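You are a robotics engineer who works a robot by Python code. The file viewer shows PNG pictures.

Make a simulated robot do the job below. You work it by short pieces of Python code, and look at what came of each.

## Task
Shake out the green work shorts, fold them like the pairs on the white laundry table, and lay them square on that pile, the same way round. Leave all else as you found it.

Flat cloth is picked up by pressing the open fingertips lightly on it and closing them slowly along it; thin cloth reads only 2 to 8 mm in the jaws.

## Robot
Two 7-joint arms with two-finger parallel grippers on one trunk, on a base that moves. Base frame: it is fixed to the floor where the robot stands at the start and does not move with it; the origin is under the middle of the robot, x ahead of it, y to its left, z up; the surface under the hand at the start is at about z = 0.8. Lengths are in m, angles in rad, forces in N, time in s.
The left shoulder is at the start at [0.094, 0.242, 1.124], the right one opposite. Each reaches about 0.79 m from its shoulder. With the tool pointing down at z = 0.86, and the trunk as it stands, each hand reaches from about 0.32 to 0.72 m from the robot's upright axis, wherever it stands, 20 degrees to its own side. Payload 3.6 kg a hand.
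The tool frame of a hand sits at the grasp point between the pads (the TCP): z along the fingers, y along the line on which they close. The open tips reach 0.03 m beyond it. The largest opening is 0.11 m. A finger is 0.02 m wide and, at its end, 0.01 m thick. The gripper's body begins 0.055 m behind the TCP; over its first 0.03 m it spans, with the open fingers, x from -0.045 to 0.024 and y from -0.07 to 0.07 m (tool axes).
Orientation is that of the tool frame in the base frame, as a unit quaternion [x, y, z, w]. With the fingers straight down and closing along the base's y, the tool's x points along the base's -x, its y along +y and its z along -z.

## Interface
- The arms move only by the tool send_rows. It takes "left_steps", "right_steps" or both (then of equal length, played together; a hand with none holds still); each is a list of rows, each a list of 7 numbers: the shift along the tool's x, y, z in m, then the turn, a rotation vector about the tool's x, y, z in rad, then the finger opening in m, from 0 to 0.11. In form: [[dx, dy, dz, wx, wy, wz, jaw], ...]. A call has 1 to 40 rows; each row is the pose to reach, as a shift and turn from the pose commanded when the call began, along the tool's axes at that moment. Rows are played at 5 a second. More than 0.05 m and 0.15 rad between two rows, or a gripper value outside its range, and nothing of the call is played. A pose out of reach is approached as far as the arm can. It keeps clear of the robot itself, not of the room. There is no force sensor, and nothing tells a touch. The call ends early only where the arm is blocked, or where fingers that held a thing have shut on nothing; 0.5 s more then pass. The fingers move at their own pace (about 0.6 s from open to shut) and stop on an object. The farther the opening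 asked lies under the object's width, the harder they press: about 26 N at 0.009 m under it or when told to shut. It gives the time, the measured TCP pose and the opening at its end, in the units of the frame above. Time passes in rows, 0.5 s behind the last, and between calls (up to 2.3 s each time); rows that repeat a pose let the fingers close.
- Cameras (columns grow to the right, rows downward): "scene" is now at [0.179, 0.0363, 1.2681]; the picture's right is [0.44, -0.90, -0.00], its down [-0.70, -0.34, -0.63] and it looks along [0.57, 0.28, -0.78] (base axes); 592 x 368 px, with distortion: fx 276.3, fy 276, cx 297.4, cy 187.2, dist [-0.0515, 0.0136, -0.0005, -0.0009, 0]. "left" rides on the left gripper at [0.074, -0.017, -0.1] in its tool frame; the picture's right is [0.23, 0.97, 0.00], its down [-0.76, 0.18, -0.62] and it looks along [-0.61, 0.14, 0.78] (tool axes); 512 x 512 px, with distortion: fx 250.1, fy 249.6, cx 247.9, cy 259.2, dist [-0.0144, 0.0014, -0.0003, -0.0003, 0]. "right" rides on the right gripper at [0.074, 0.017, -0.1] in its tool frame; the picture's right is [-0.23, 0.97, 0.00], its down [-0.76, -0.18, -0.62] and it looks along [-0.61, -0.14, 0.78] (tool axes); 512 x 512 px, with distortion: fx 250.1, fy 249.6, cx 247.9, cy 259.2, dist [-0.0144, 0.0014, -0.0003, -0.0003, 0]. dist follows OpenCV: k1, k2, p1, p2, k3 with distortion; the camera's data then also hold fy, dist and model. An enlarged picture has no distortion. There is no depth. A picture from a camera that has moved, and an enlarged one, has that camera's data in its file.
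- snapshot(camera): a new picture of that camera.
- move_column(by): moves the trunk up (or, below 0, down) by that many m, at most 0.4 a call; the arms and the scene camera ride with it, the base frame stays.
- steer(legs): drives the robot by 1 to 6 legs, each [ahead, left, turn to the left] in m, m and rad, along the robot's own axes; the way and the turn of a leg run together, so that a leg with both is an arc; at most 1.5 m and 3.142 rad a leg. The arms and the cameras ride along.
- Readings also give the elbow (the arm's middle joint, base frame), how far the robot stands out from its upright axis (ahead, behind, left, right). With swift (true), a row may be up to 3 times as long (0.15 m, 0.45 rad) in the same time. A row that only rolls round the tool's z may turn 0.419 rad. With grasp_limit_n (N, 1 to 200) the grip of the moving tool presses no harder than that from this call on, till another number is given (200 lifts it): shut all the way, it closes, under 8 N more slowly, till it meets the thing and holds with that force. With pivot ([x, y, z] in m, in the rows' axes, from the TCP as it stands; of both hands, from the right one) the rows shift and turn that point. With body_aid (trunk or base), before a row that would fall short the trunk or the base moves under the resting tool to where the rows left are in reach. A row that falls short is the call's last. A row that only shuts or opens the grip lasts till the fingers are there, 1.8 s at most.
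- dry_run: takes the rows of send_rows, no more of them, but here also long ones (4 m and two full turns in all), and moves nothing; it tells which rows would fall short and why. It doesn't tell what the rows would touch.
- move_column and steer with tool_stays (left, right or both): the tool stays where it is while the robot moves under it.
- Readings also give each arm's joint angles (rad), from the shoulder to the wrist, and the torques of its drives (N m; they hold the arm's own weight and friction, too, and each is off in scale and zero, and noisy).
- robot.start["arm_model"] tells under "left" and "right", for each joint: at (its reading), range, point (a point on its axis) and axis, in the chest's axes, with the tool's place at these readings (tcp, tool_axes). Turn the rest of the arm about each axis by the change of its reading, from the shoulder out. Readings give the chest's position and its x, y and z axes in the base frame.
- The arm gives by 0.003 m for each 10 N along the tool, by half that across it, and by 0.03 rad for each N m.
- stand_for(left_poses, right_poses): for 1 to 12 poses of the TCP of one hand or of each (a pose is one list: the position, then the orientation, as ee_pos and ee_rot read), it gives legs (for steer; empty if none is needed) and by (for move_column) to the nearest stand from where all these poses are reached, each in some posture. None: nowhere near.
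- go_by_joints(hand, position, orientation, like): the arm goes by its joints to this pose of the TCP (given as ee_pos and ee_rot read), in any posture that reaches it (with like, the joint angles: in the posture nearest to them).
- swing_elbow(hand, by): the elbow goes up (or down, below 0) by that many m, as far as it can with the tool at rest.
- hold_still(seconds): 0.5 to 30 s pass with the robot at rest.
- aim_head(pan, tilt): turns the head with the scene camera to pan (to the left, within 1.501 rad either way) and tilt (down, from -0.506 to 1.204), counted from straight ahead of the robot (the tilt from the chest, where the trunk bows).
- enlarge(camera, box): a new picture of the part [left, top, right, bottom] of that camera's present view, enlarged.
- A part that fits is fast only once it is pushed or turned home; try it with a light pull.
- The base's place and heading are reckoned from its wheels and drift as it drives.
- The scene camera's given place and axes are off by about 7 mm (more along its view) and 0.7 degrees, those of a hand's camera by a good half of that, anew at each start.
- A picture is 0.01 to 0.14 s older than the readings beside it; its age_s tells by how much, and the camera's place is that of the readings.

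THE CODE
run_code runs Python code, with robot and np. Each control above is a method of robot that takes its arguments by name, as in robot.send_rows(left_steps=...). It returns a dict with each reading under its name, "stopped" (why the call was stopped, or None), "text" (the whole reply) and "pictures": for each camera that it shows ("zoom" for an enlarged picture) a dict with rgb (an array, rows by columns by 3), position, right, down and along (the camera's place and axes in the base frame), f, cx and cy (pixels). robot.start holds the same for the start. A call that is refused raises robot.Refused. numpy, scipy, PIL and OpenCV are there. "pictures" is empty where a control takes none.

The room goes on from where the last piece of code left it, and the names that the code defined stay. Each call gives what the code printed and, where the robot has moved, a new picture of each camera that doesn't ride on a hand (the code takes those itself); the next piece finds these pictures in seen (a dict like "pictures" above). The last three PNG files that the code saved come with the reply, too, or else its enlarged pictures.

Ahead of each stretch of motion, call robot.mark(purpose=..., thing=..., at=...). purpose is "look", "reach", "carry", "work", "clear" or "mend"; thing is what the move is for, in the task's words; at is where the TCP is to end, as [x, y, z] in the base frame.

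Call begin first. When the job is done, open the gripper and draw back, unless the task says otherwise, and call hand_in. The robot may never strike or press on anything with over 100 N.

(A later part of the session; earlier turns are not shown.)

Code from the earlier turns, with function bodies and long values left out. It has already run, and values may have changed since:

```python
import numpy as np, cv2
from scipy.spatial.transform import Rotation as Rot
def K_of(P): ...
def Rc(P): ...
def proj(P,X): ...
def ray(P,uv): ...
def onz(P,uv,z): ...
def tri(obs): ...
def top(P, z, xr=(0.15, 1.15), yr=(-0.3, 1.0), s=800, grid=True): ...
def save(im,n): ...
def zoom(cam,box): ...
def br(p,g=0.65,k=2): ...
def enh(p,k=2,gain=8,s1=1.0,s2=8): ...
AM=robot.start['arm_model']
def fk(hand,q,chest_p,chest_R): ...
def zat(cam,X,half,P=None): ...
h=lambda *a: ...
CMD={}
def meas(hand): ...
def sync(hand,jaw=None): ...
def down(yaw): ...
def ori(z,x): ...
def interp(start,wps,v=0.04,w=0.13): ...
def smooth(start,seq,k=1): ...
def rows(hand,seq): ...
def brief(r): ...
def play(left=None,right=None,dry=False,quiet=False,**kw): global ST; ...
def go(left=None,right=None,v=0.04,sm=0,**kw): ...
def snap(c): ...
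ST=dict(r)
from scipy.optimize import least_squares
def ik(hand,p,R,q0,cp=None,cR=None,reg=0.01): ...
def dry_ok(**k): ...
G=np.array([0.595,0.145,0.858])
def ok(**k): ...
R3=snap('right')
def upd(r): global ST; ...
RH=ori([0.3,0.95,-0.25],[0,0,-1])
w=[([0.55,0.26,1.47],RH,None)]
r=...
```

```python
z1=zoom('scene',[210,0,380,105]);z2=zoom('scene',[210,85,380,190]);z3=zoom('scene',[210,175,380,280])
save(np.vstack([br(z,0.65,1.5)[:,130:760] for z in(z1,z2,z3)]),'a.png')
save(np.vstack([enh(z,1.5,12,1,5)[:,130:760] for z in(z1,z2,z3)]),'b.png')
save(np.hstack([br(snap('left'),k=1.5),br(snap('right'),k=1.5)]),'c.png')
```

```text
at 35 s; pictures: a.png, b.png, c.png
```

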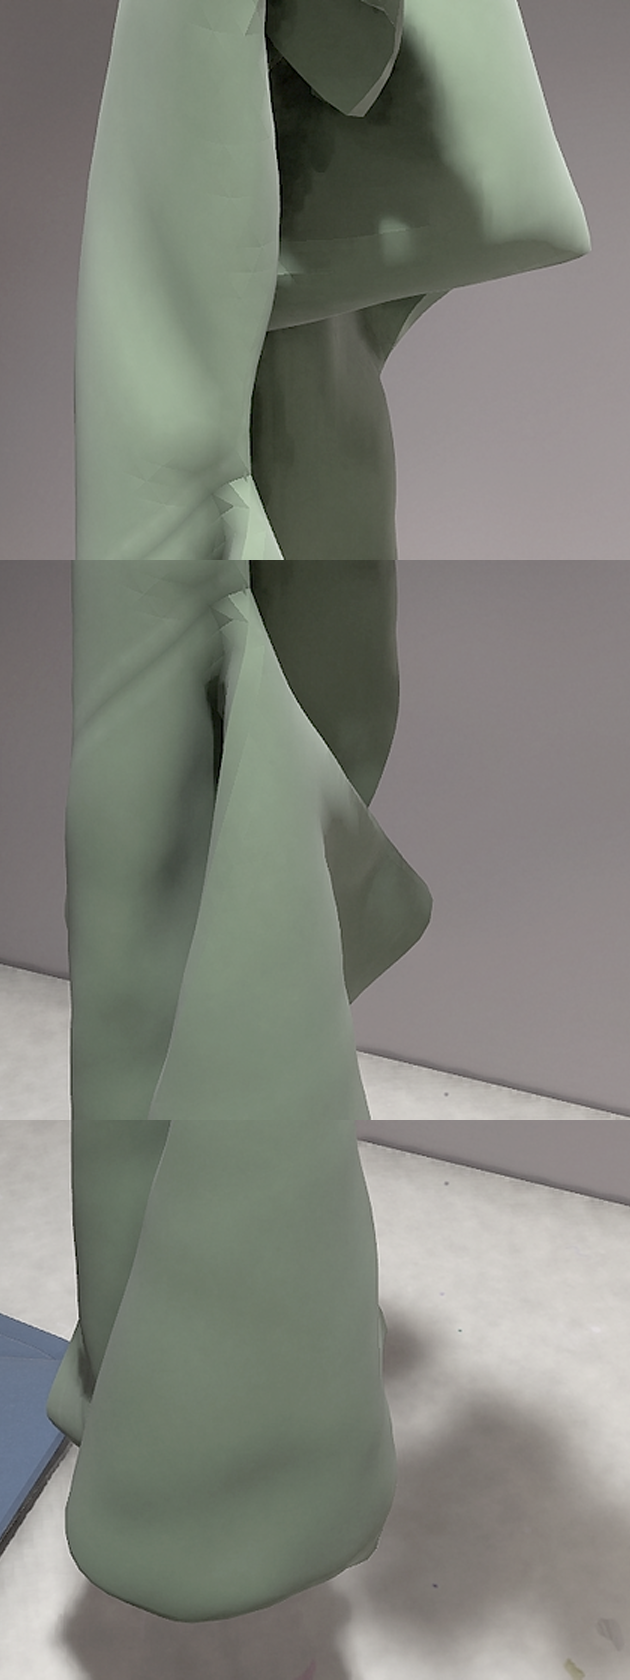

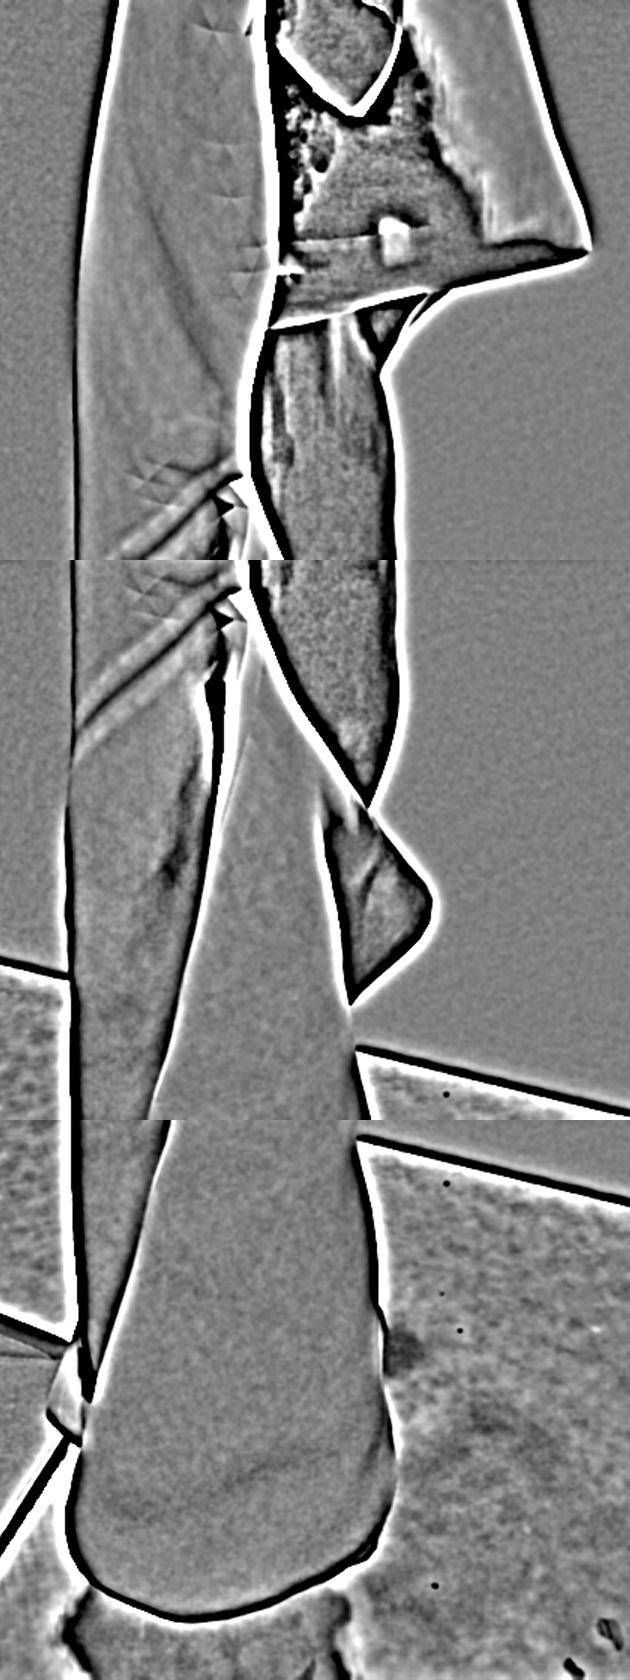

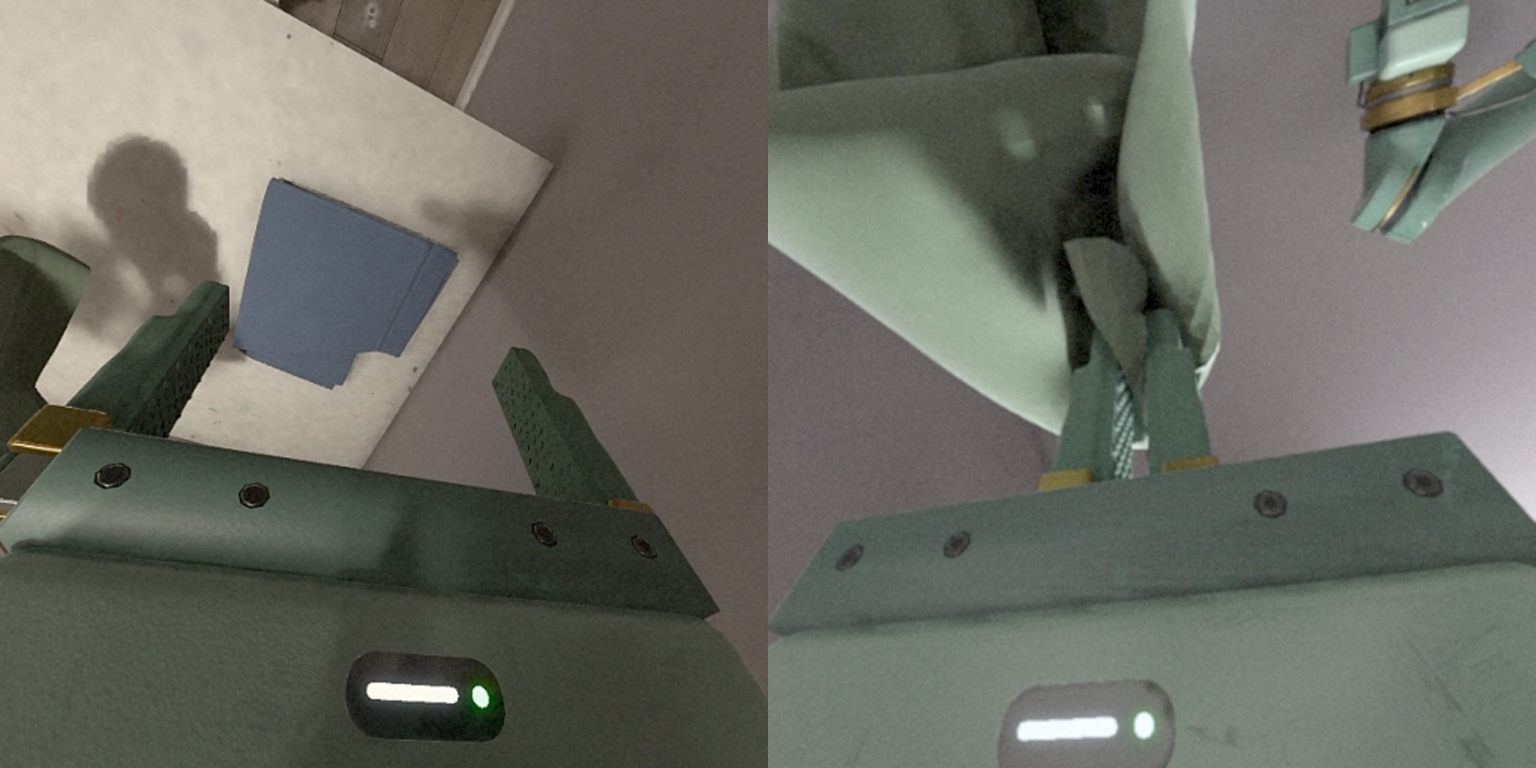

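```python
S=snap('scene');Lc=snap('left')
save(np.hstack([top(S,0.802,(0.3,1.0),(0.0,0.85),800),top(Lc,0.802,(0.3,1.0),(0.0,0.85),800)]),'a.png')
zl=zoom('left',[0,130,170,300]);save(br(zl,0.5),'b.png')
save(br(zoom('right',[0,0,300,300]),0.6),'c.png')
```

```text
at 38 s; pictures: a.png, b.png, c.png
```

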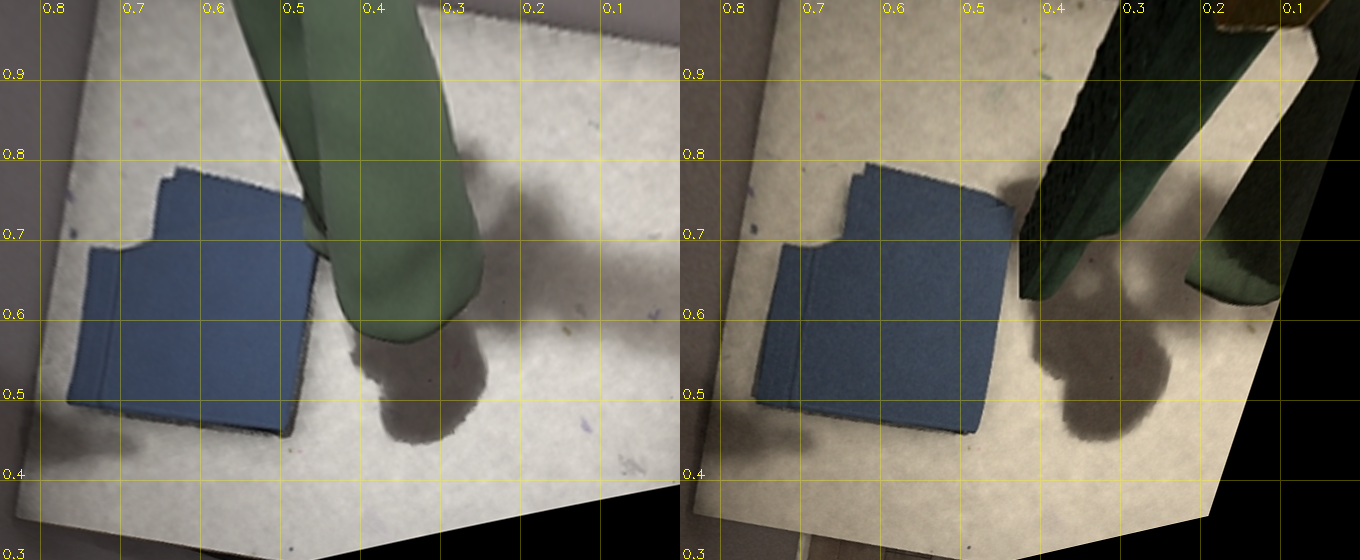

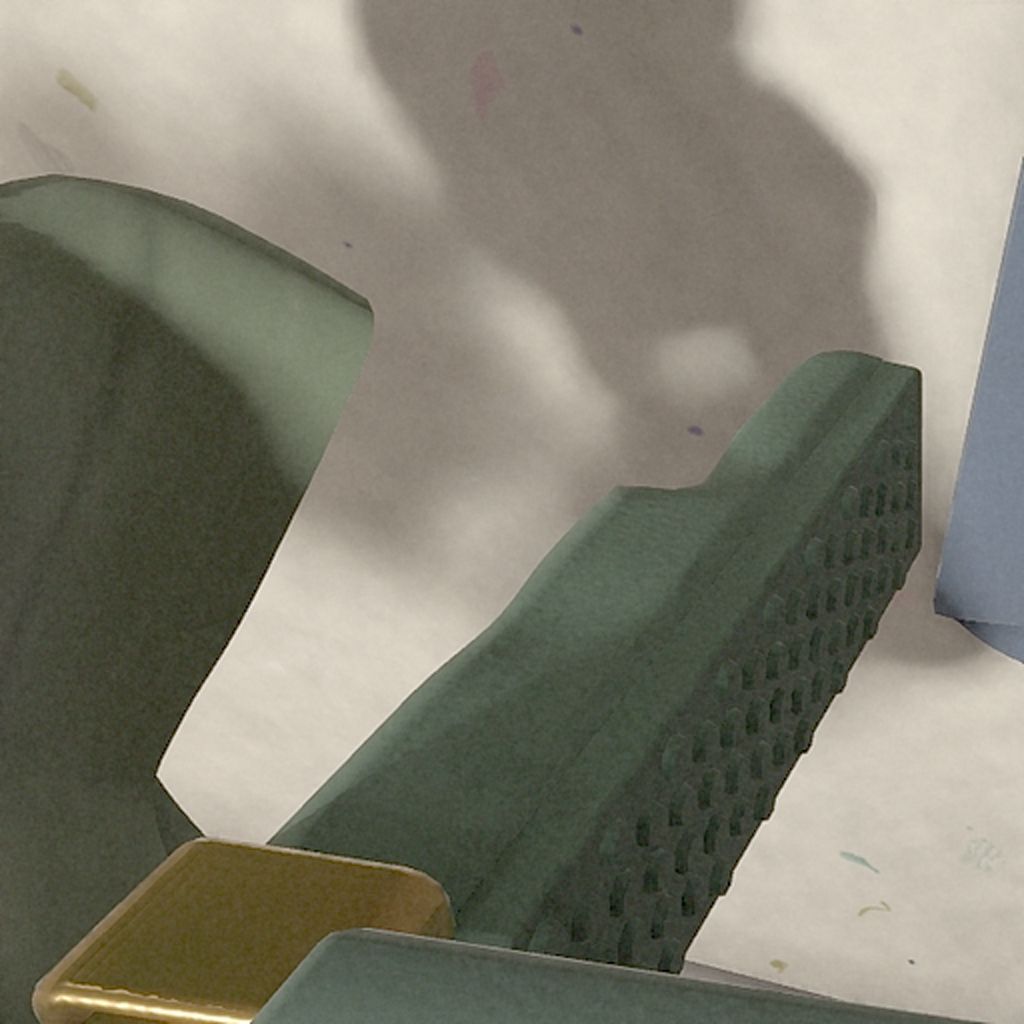

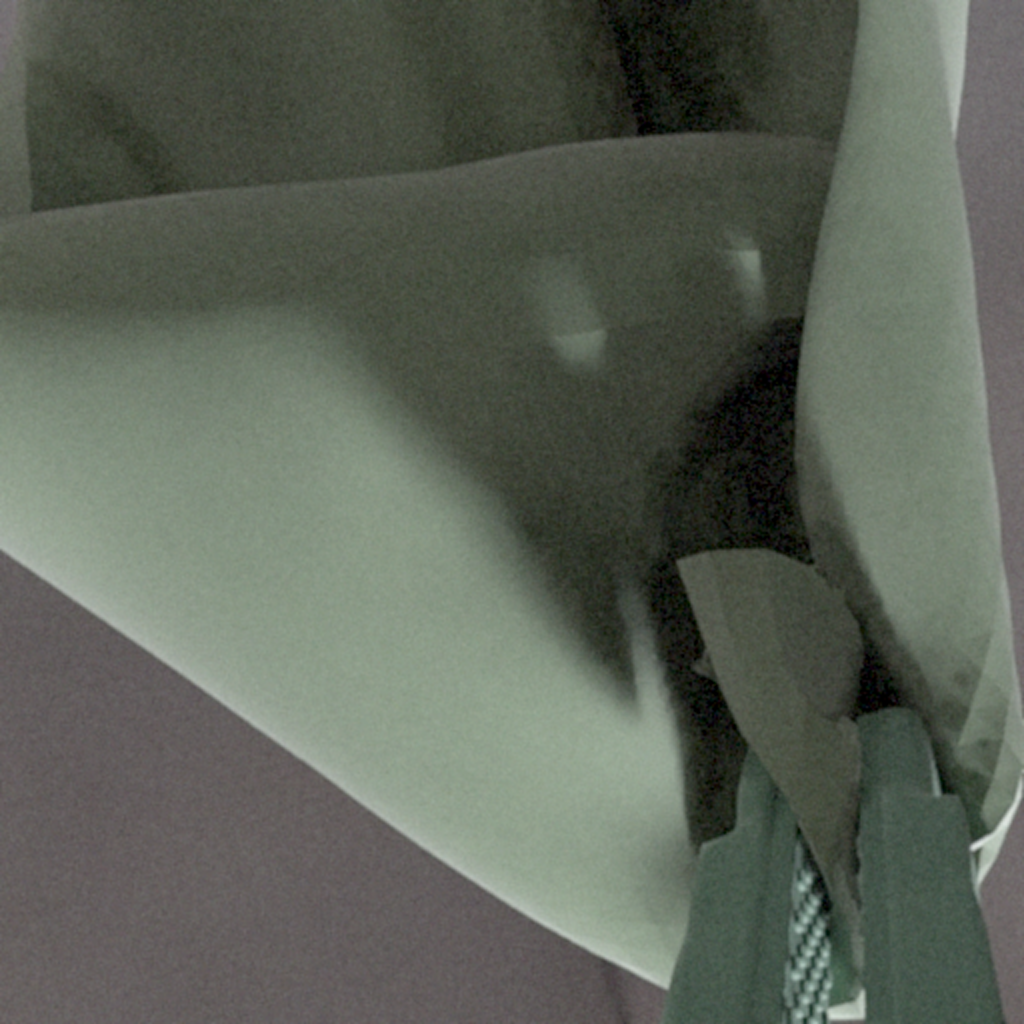

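```python
RL=ori([0.40,-0.62,-0.67],[-0.36,0.56,-0.74])
w=[([0.51,0.51,1.21],RL,None)]
robot.mark(purpose='reach',thing='waistband of the green work shorts',at=[0.51,0.51,1.21])
if ok(left=w):
    r=go(left=w)
    L1=snap('left');save(br(L1,0.55),'a.png');S=snap('scene')
    save(enh(L1,2,8,1,5),'b.png')
```

```text
every row is in reach
left [0.5093, 0.51, 1.2114] open 0.11 q [1.007, 1.389, -0.838, 1.843, 2.344, -1.213, -0.367] elb [0.1579, 0.7141, 1.298] err [-0.0007  0.      0.0014] rot 0.007
right [0.5488, 0.2582, 1.4717] open 0.0076 q [1.63, 0.267, -0.937, 1.531, 1.827, -1.025, 0.269] elb [0.3951, -0.1312, 1.3469] err [-0.0012 -0.0018  0.0017] rot 0.006
t 40.6 stop None robot [0.05, 0.171, 0.005] chest [0.0673, 0.169, 1.3278] out [0.54, 0.32, 0.61, 0.38]
at 41 s; pictures: scene, a.png, b.png
```

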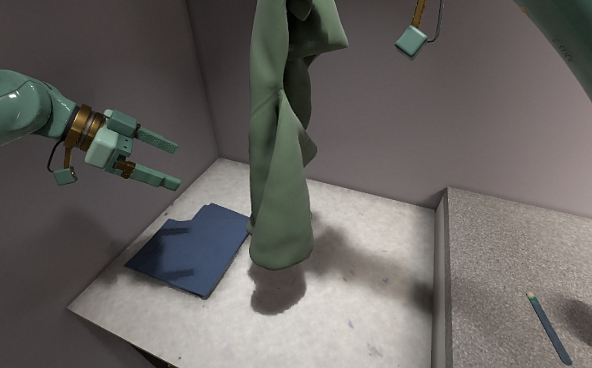

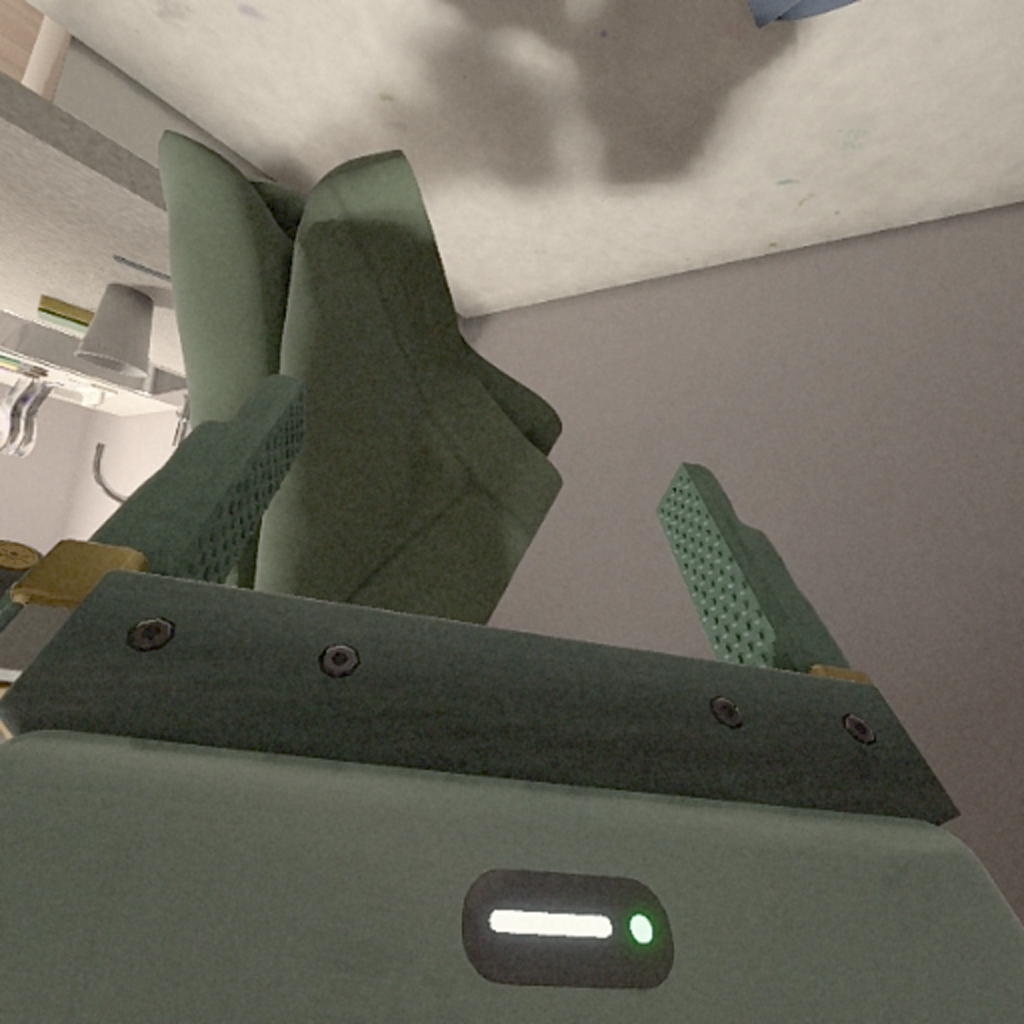

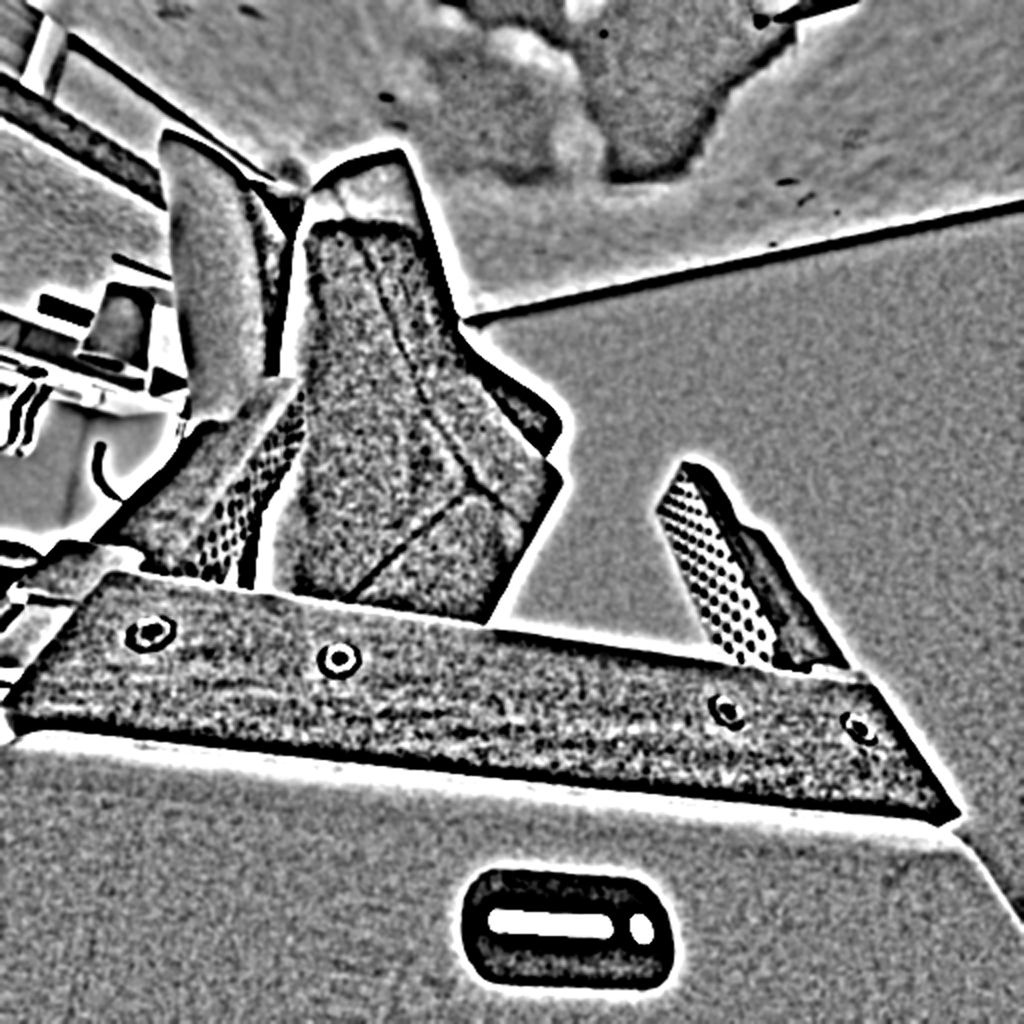

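```python
zl2=zoom('left',[60,50,300,290]);save(br(zl2,0.45),'a.png')
zl3=zoom('left',[130,60,250,180]);save(br(zl3,0.45),'b.png')
zs=zoom('scene',[215,200,335,275]);save(br(zs,0.6),'c.png')
print(tri([(L1,h(402,150)),(zl,h(372,310))]))
print(tri([(L1,h(463,338)),(zl,h(156,775))]))
```

```text
(array([0.52611508, 0.36778687, 1.02478891]), [array([0.1, 0.1]), array([ 0. , -0.3])])
(array([0.60799967, 0.34193725, 1.09329252]), [array([3.6, 5.2]), array([ -0.1, -17.2])])
at 41 s; pictures: a.png, b.png, c.png
```

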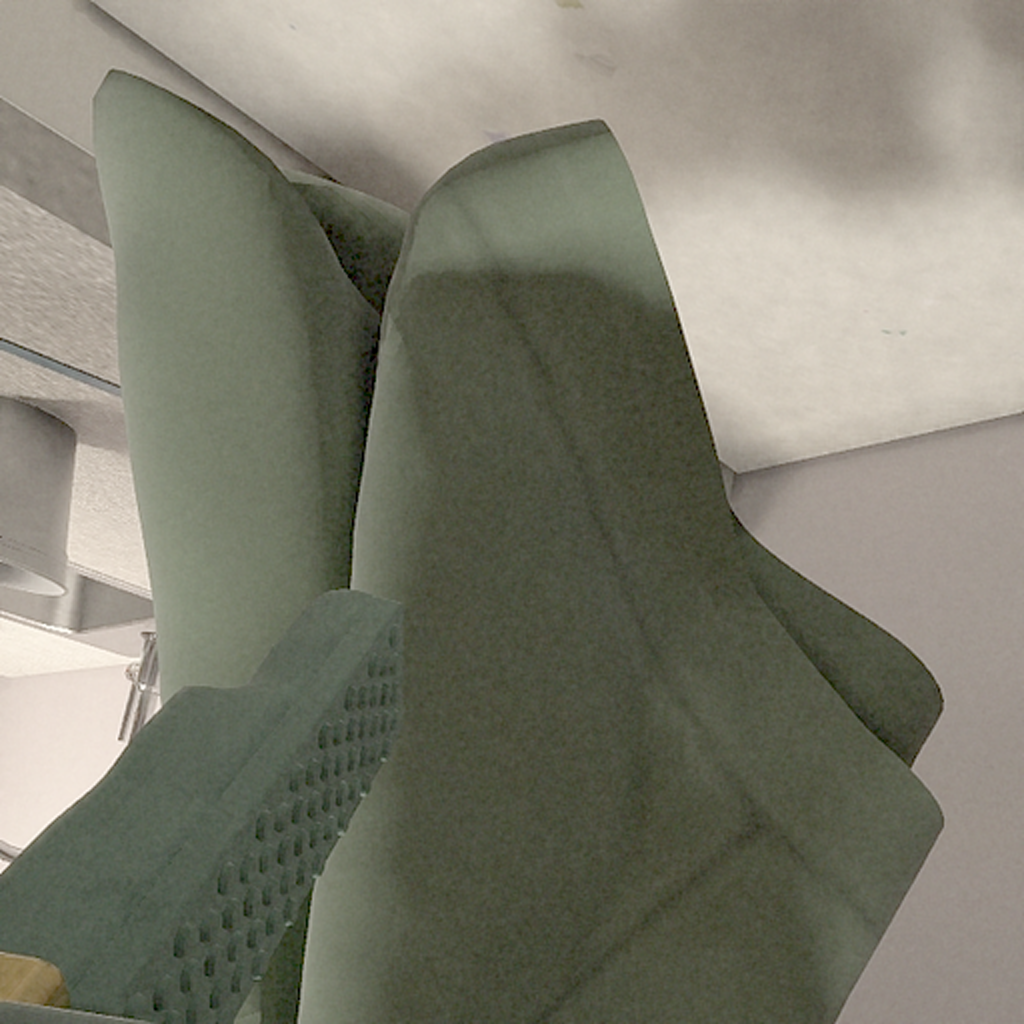

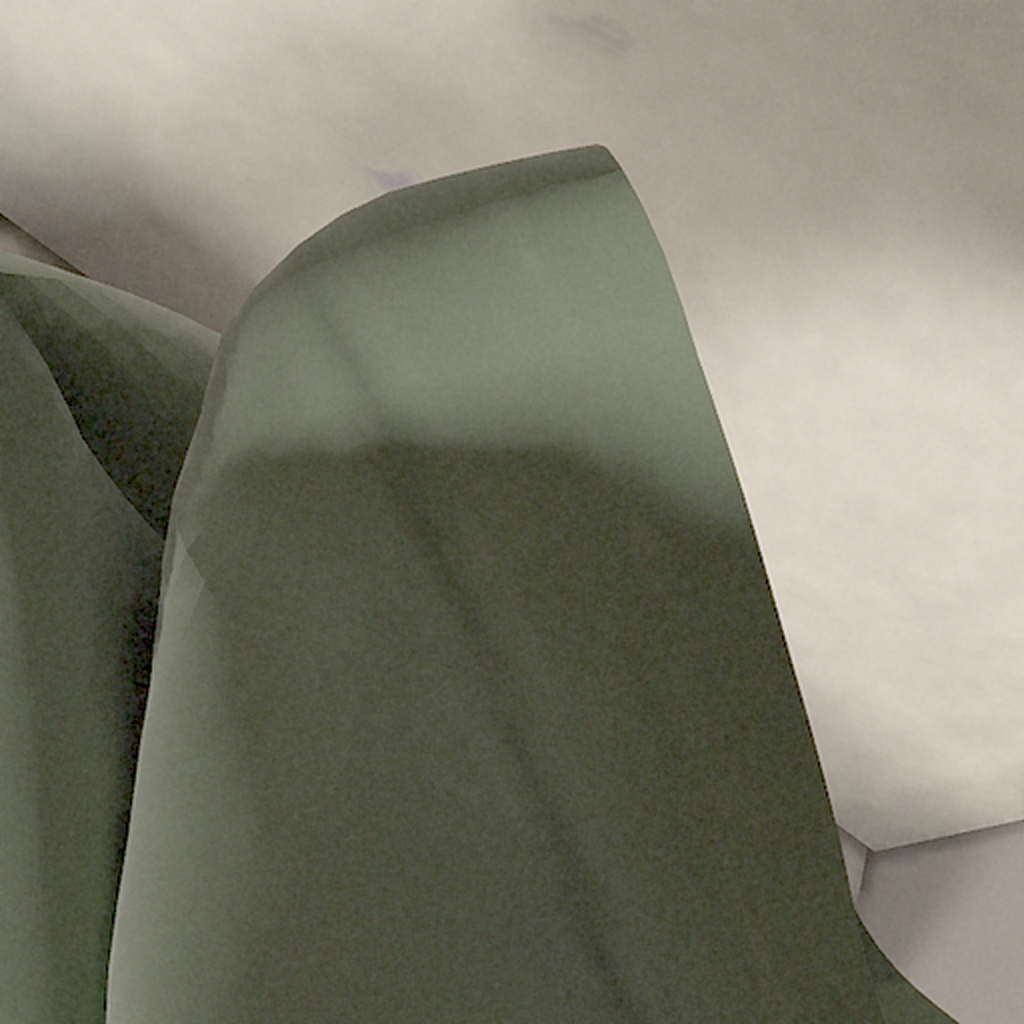

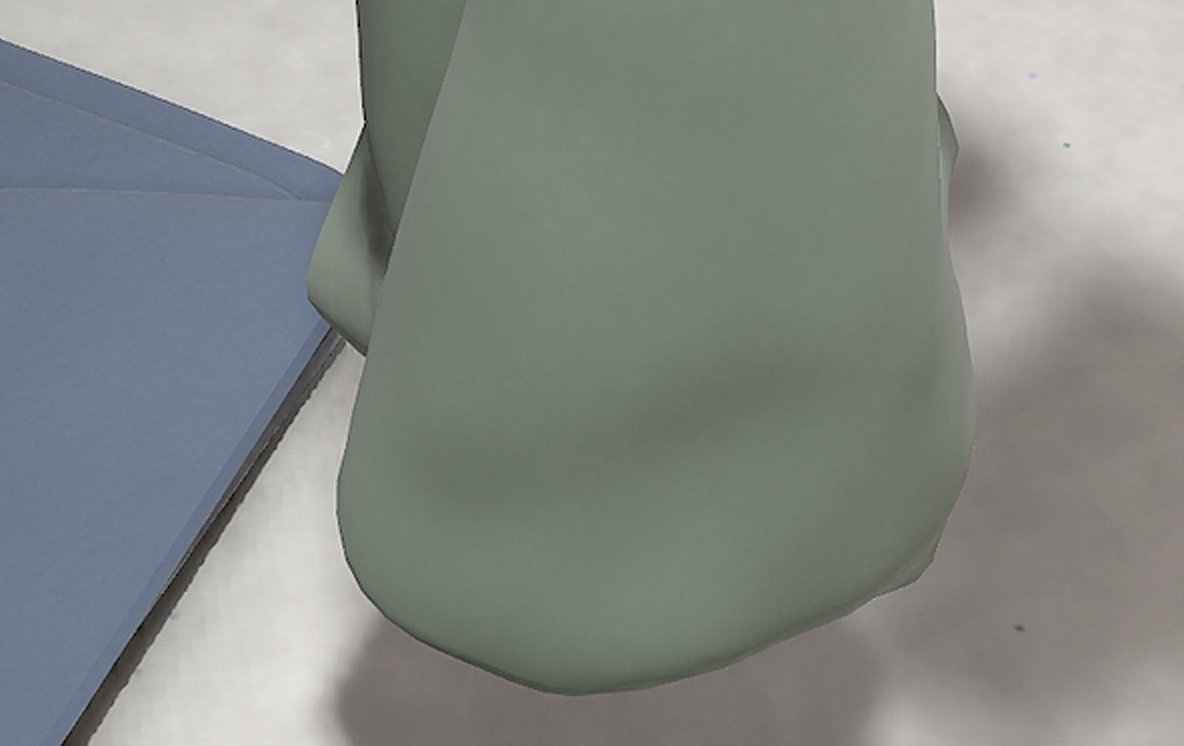

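```python
B=tri([(zl3,h(600,146)),(zl,h(372,308)),(zs,h(310,298))]);print(B)
B=tri([(zl3,h(600,146)),(zl,h(372,308))])[0]
p1=tri([(zl3,h(305,285)),(zl,h(150,225))]);print('band seam at side',p1)
p2=tri([(zl3,h(748,527)),(zl,h(312,485))]);print('edge',p2)
p3=tri([(zl3,h(385,440)),(zl,h(150,280))]);print('band',p3)
p4=tri([(zl3,h(858,915)),(zl,h(156,775))]);print('edge2',p4)
s=p1[0]-B;t=p2[0]-B;print(s,t,np.linalg.norm(s),np.linalg.norm(t));n=np.cross(s,t);n/=np.linalg.norm(n);print(n)
```

```text
(array([0.52309482, 0.37194923, 1.0294523 ]), [array([-3.8, -1.2]), array([2.4, 0.4]), array([ 1.3, -1.4])])
band seam at side (array([0.50377151, 0.34200516, 1.04709947]), [array([2.3, 3.8]), array([ 0.5, -2.1])])
edge (array([0.5557622 , 0.36638611, 1.05720913]), [array([-0.9, -1.3]), array([-0.1,  0.8])])
band (array([0.51206829, 0.34842278, 1.06168926]), [array([-6.8, -9.7]), array([-0.7,  6. ])])
edge2 (array([0.60948369, 0.33961621, 1.08994659]), [array([16.9, 26.1]), array([  0.4, -20.1])])
[-0.02147721 -0.02664847  0.02091191] [ 0.03051347 -0.00226752  0.03102158] 0.04010884902952849 0.04357237643956609
[-0.44610441  0.74670537  0.4933781 ]
at 41 s; pictures: none, as the robot has not moved
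```

```python
RH2=Rot.from_euler('z',40,degrees=True)*RH
wr=[([0.50,0.22,1.56],RH2,None,16)]
RL2=ori([0.25,-0.9,0.33],[-0.5,-0.45,-0.74])
wl=[([0.385,0.43,1.07],RL2,0.07,16)]
q,e1,e2=ik('left',np.array(wl[0][0]),RL2,ST['left_joint angles']);print(q.round(2),e1,e2,fk('left',q,ST['chest position'],ST['chest axes'])[2][3])
robot.mark(purpose='reach',thing='waistband corner of the green work shorts',at=wl[0][0])
if ok(left=wl,right=wr):
    r=go(left=wl,right=wr)
    L2=snap('left');save(br(L2,0.55),'a.png');S=snap('scene');save(br(S),'b.png')
```

```text
[-0.09  0.24  0.38  1.65  2.85 -2.   -0.21] 0.0001987558499857251 0.0018460753062493035 [0.06835746 0.49608616 1.02599761]
every row is in reach
left [0.3835, 0.4291, 1.0723] open 0.0698 q [-0.11, 0.26, 0.36, 1.667, 2.861, -1.967, -0.23] elb [0.064, 0.501, 1.027] err [-0.0015 -0.0009  0.0023] rot 0.005
right [0.498, 0.2169, 1.5615] open 0.0076 q [1.789, 0.014, -0.562, 0.878, 2.751, -1.927, -0.079] elb [0.3919, -0.06, 1.4029] err [-0.002  -0.0031  0.0015] rot 0.009
t 45.8 stop None robot [0.05, 0.171, 0.005] chest [0.0673, 0.169, 1.3277] out [0.57, 0.32, 0.49, 0.31]
at 47 s; pictures: scene, a.png, b.png
```

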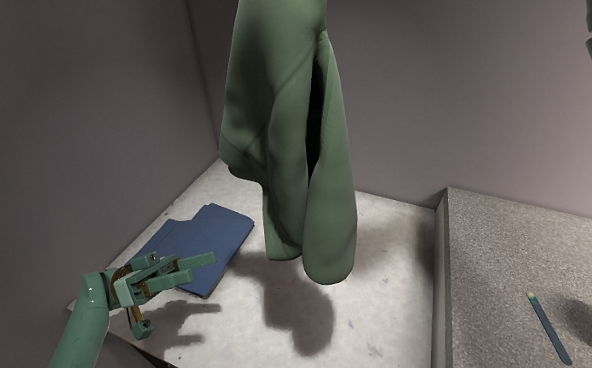

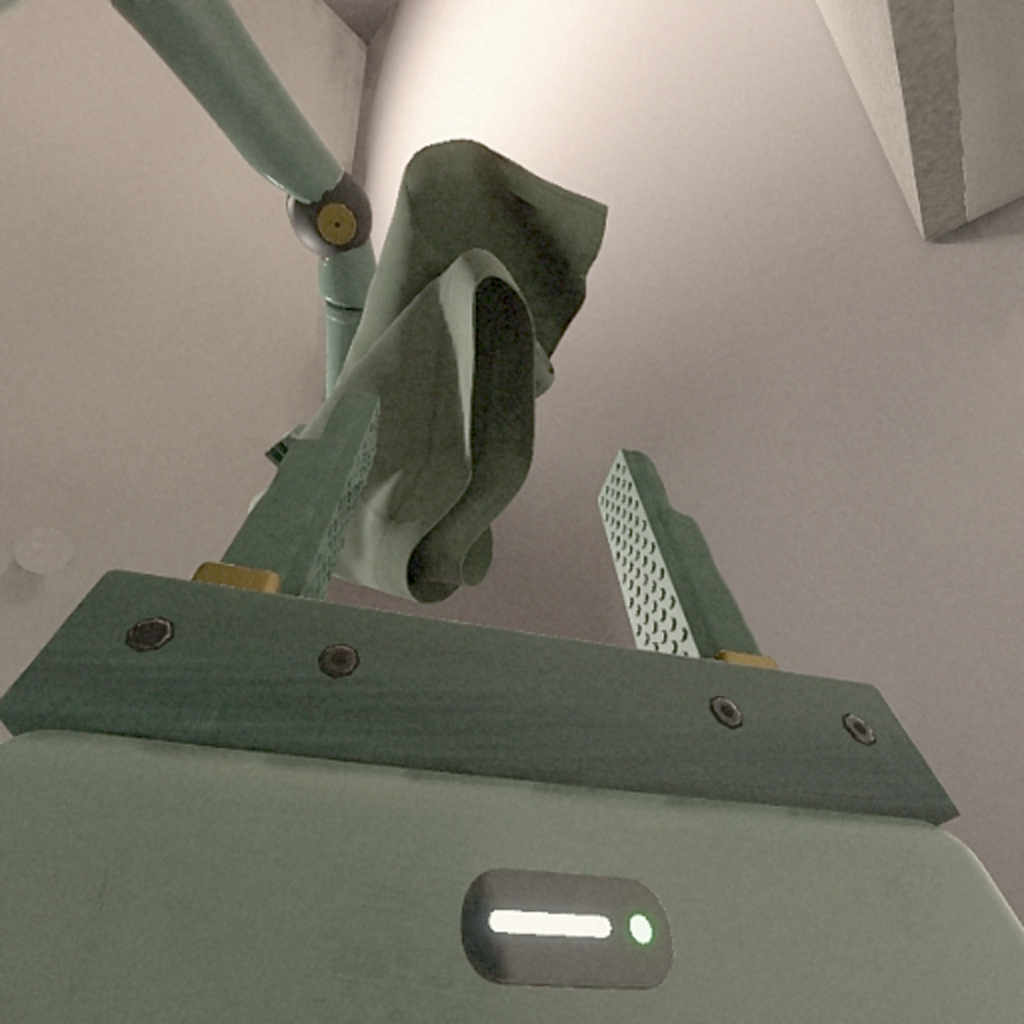

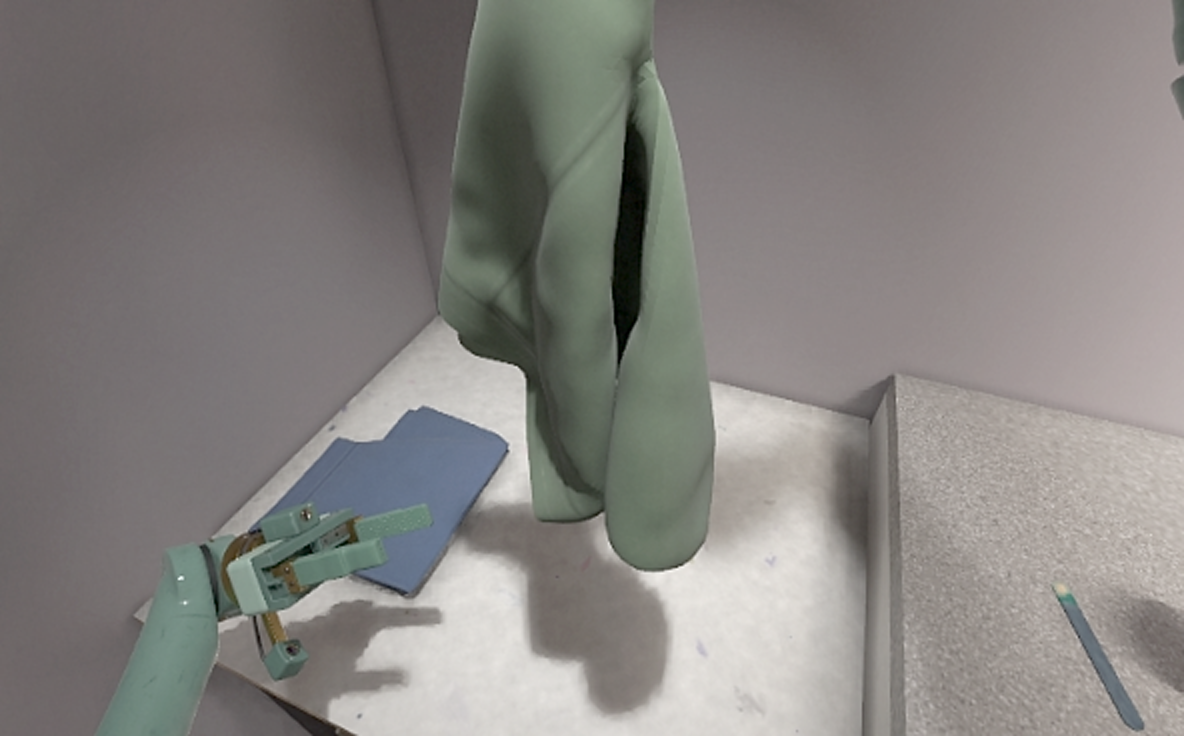

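```python
zl=zoom('left',[160,90,330,310]);zs=zoom('scene',[210,190,350,280])
save(br(zl,0.55),'a.png');save(br(zs,0.6),'b.png')
S=snap('scene');L2=snap('left')
print(tri([(L2,h(490,278)),(S,h(537,517))]))
```

```text
(array([0.40803024, 0.28305172, 1.1152013 ]), [array([-0. ,  1.1]), array([0.3, 0.5])])
at 50 s; pictures: a.png, b.png
```

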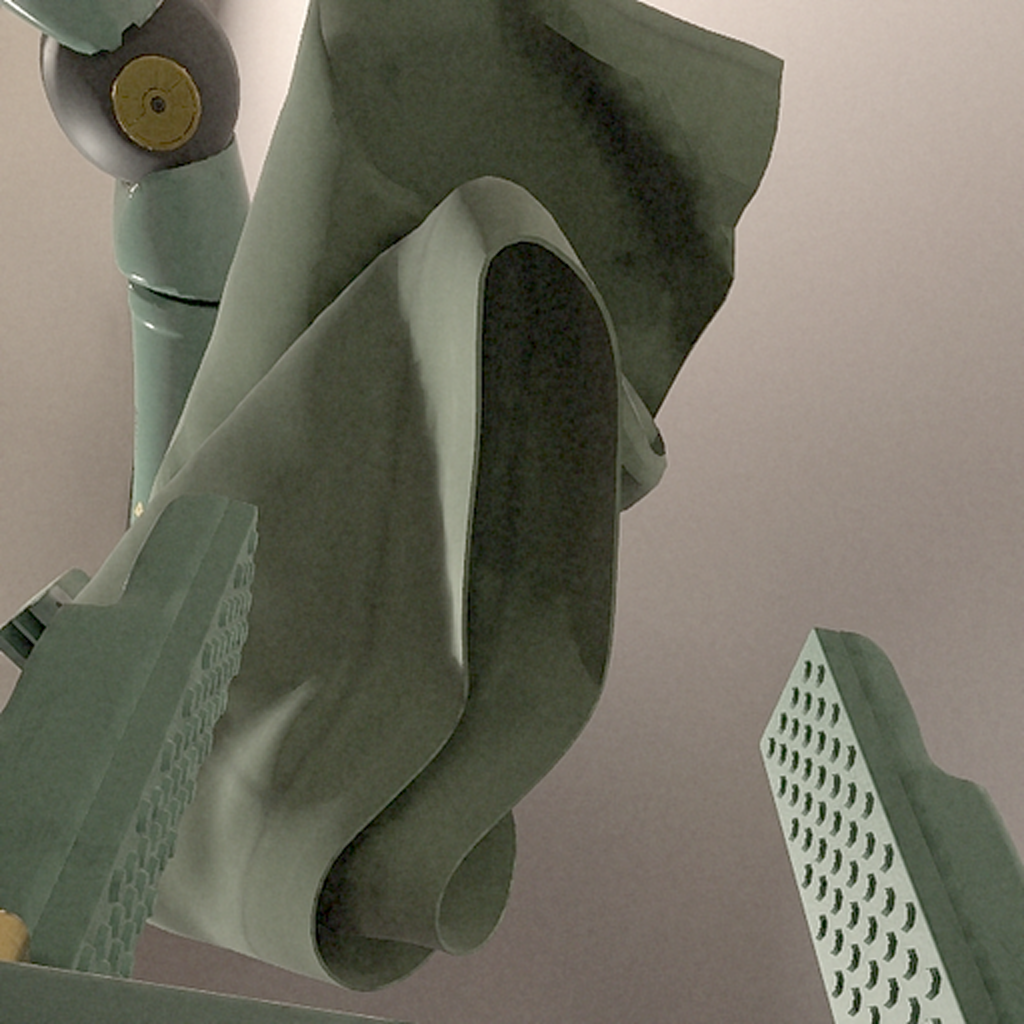

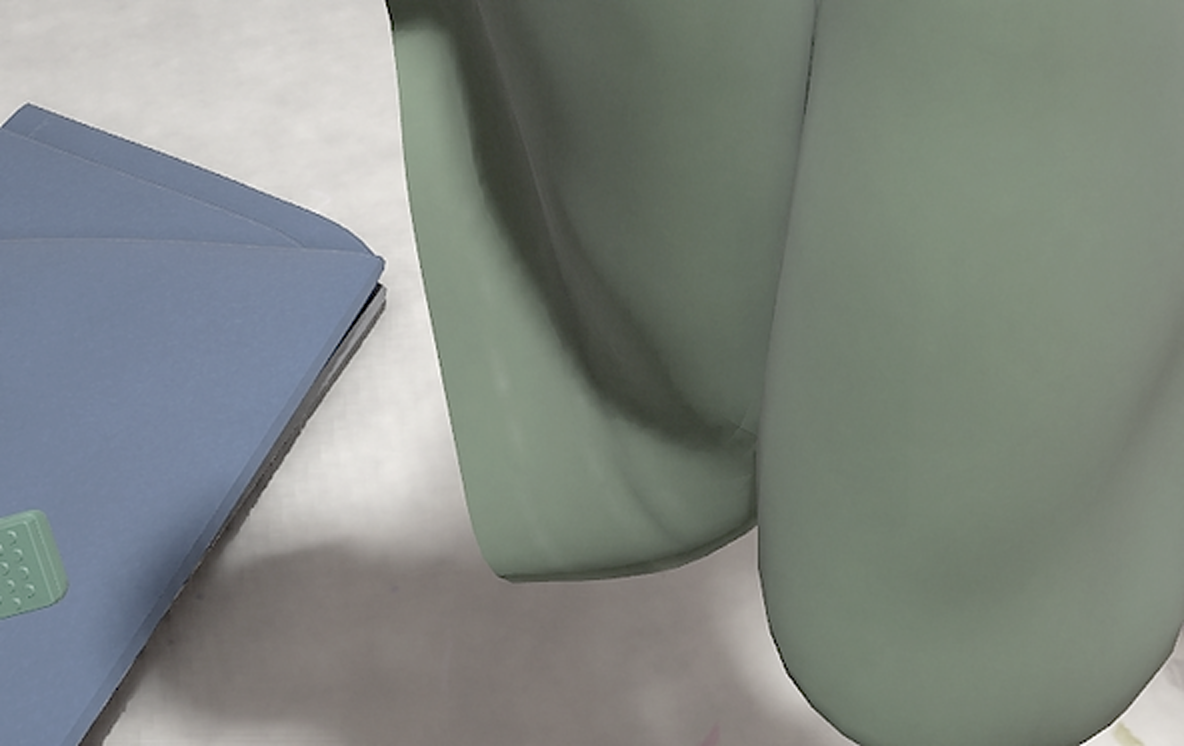

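```python
Bc=tri([(zl,h(497,248)),(zs,h(503,577))]);print(Bc)
Bc=Bc[0]
pl,Rl=meas('left');print('tool frame',Rl.inv().apply(Bc-pl))
# both layers 2 cm up the band, at the corner's depth
d=np.linalg.norm(Bc-zl['position'])
for uv in [(482,340),(615,340),(478,420),(620,420)]:
    print(uv,Rl.inv().apply(zl['position']+ray(zl,h(*uv))[0]*d-pl))
```

```text
(array([0.40656524, 0.28272607, 1.11770682]), [array([ 0.1, -6.2]), array([-2.8, -5.4])])
tool frame [ 0.01589229 -0.00940993  0.15387658]
(482, 340) [-0.00356128 -0.00833477  0.14857926]
(615, 340) [0.00301768 0.01894294 0.14806619]
(478, 420) [-0.01860779 -0.00588975  0.14327089]
(620, 420) [-0.01139062  0.02385584  0.14269946]
at 50 s; pictures: none, as the robot has not moved
```

```python
Gl=pl+Rl.apply([-0.005,0.003,0.153])
mid=pl+Rl.apply([-0.005,0.003,0.09])
w=[(mid,None,0.065,3),(Gl,None,0.065,4),(None,None,0.0,5),(None,None,0.0,1)]
robot.mark(purpose='reach',thing='waistband corner of the green work shorts',at=Gl.tolist())
if ok(left=w):
    r=go(left=w)
    save(br(snap('left'),0.55),'a.png');save(br(zat('scene',Gl,80)),'b.png')
```

```text
every row is in reach
left [0.4255, 0.2912, 1.1287] open 0.0039 q [-0.002, -0.021, 0.182, 1.908, 2.384, -1.684, -0.171] elb [0.0969, 0.41, 1.013] err [-0.0017 -0.0013  0.0027] rot 0.006
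right [0.4984, 0.2164, 1.5612] open 0.0076 q [1.789, 0.016, -0.562, 0.88, 2.751, -1.927, -0.077] elb [0.3919, -0.06, 1.4029] err [-0.0016 -0.0036  0.0012] rot 0.009
t 59.7 stop None robot [0.05, 0.171, 0.005] chest [0.0675, 0.1688, 1.3274] out [0.57, 0.32, 0.35, 0.31]
at 60 s; pictures: scene, a.png, b.png
```

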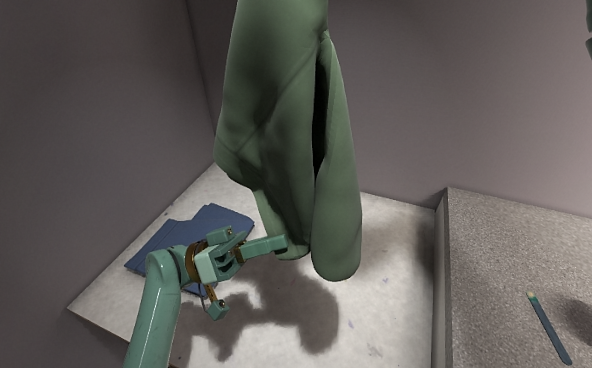

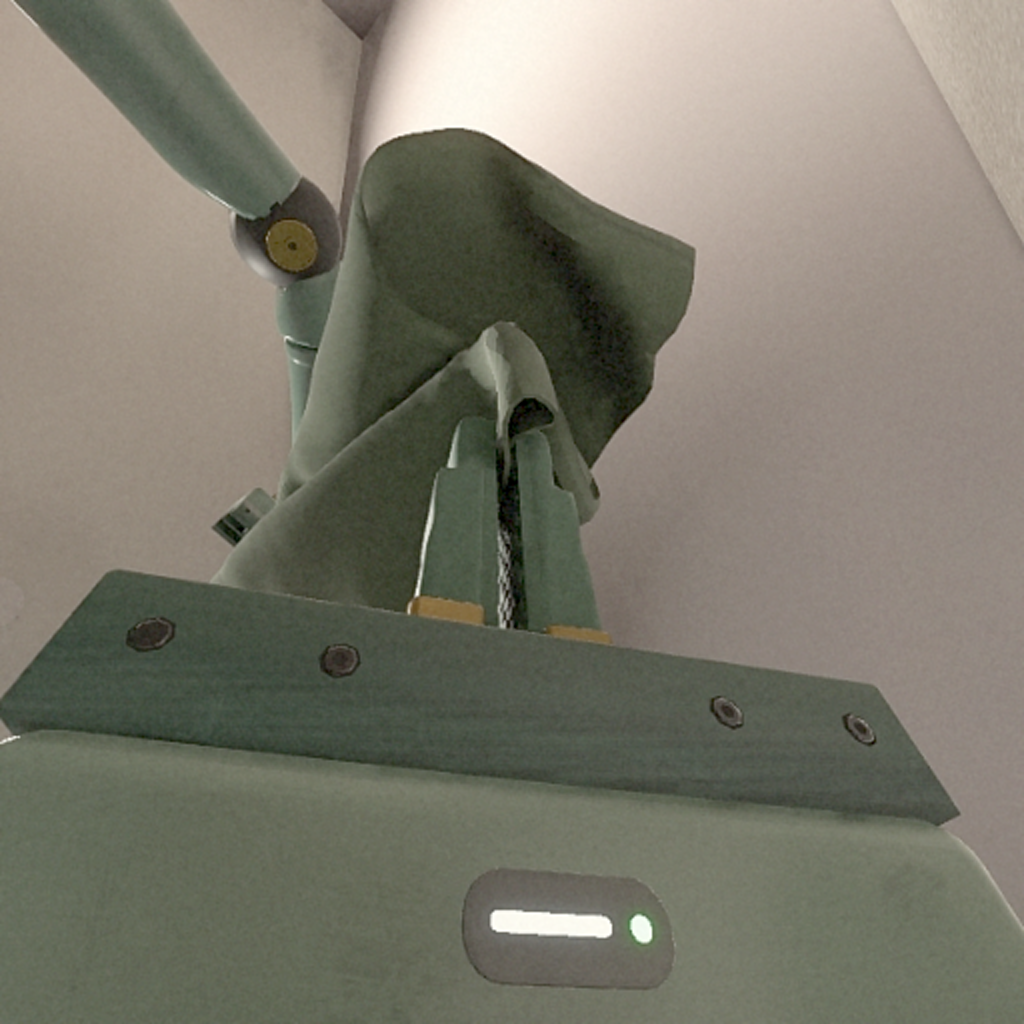

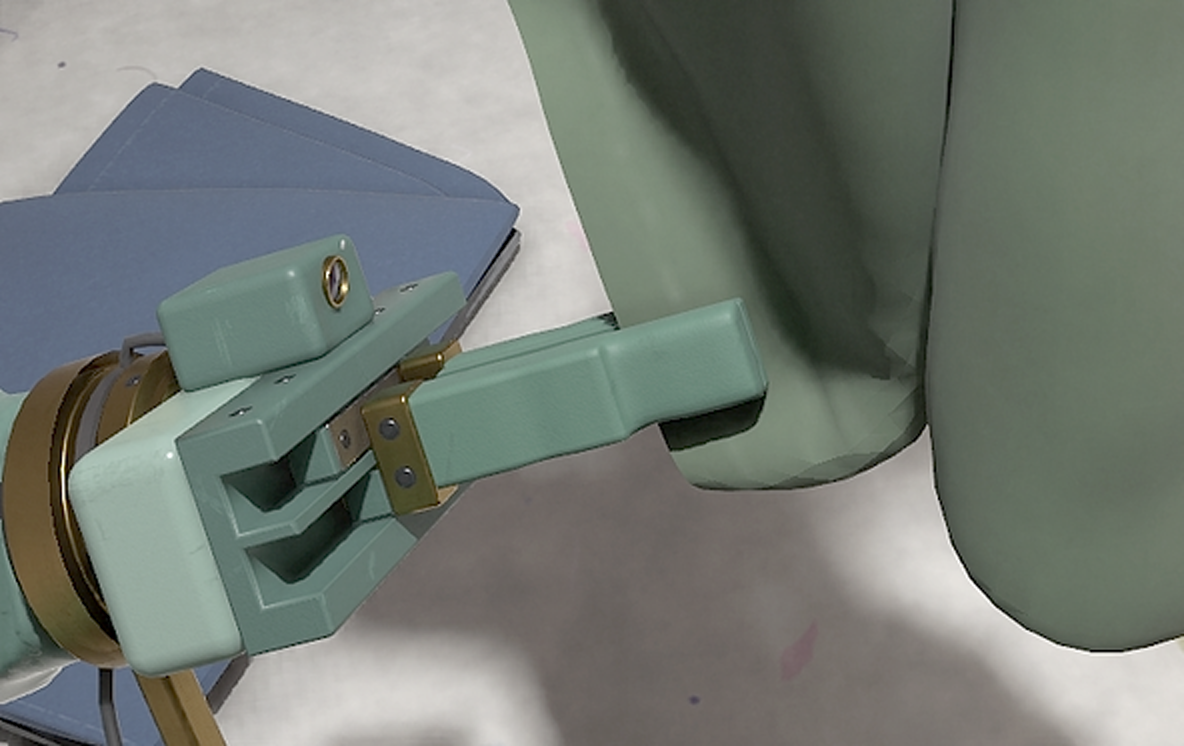

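```python
RLm=ori([0.75,-0.65,0.0],[0.6,0.75,-0.2])
RL3=ori([0.88,-0.35,-0.3],[0.35,0.65,0.65])
RH3=ori([0.4,0.9,0.0],[0,0,-1])
wl=[([0.46,0.33,1.32],RLm,None,12),([0.50,0.30,1.53],RL3,None,12)]
wr=[([0.48,0.08,1.43],RH,None,12),([0.45,-0.03,1.24],RH3,None,12)]
def simq(hand,seq,show=True,cp=None,cR=None,q=None):
    q=np.array(ST[hand+'_joint angles'] if q is None else q);cp=np.array(ST['chest position'] if cp is None else cp);cR=ST['chest axes'] if cR is None else cR;worst=0;E=[]
    for p,R,j in seq:
        q,e1,e2=ik(hand,p,R,q,cp,cR);worst=max(worst,e1+0.1*e2);E.append(fk(hand,q,cp,cR)[2][3])
    E=np.array(E)
    if show: print(hand,'q',q.round(2),'worst',round(worst,4),'elbow min',E.min(0).round(2),'max',E.max(0).round(2))
    return q,worst,E
for hd,w in(('left',wl),('right',wr)):
    sq=interp(CMD[hd],w);print(max((a[1].inv()*b[1]).magnitude() for a,b in zip(sq,sq[1:])));simq(hd,sq)
print(ok(left=wl,right=wr))
```

```text
0.18141023291349645
left q [ 1.54  0.27 -0.36  2.05  1.77 -2.54 -0.7 ] worst 0.0083 elbow min [0.11 0.39 1.01] max [0.39 0.49 1.33]
0.058177641733144596
right q [ 0.14  0.58  0.18  2.2   2.17 -1.25 -0.4 ] worst 0.0 elbow min [ 0.14 -0.28  1.07] max [ 0.4  -0.08  1.38]
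left hand would fall short: row 12, 13, 14 (row 12: joint 4 at its end (1 is at the shoulder); short by 0.017 m and 0.175 rad; another posture of the arm reaches the last pose; with body_aid the robot looks for a place from which the rows are in reach)
False
at 60 s; pictures: scene
```

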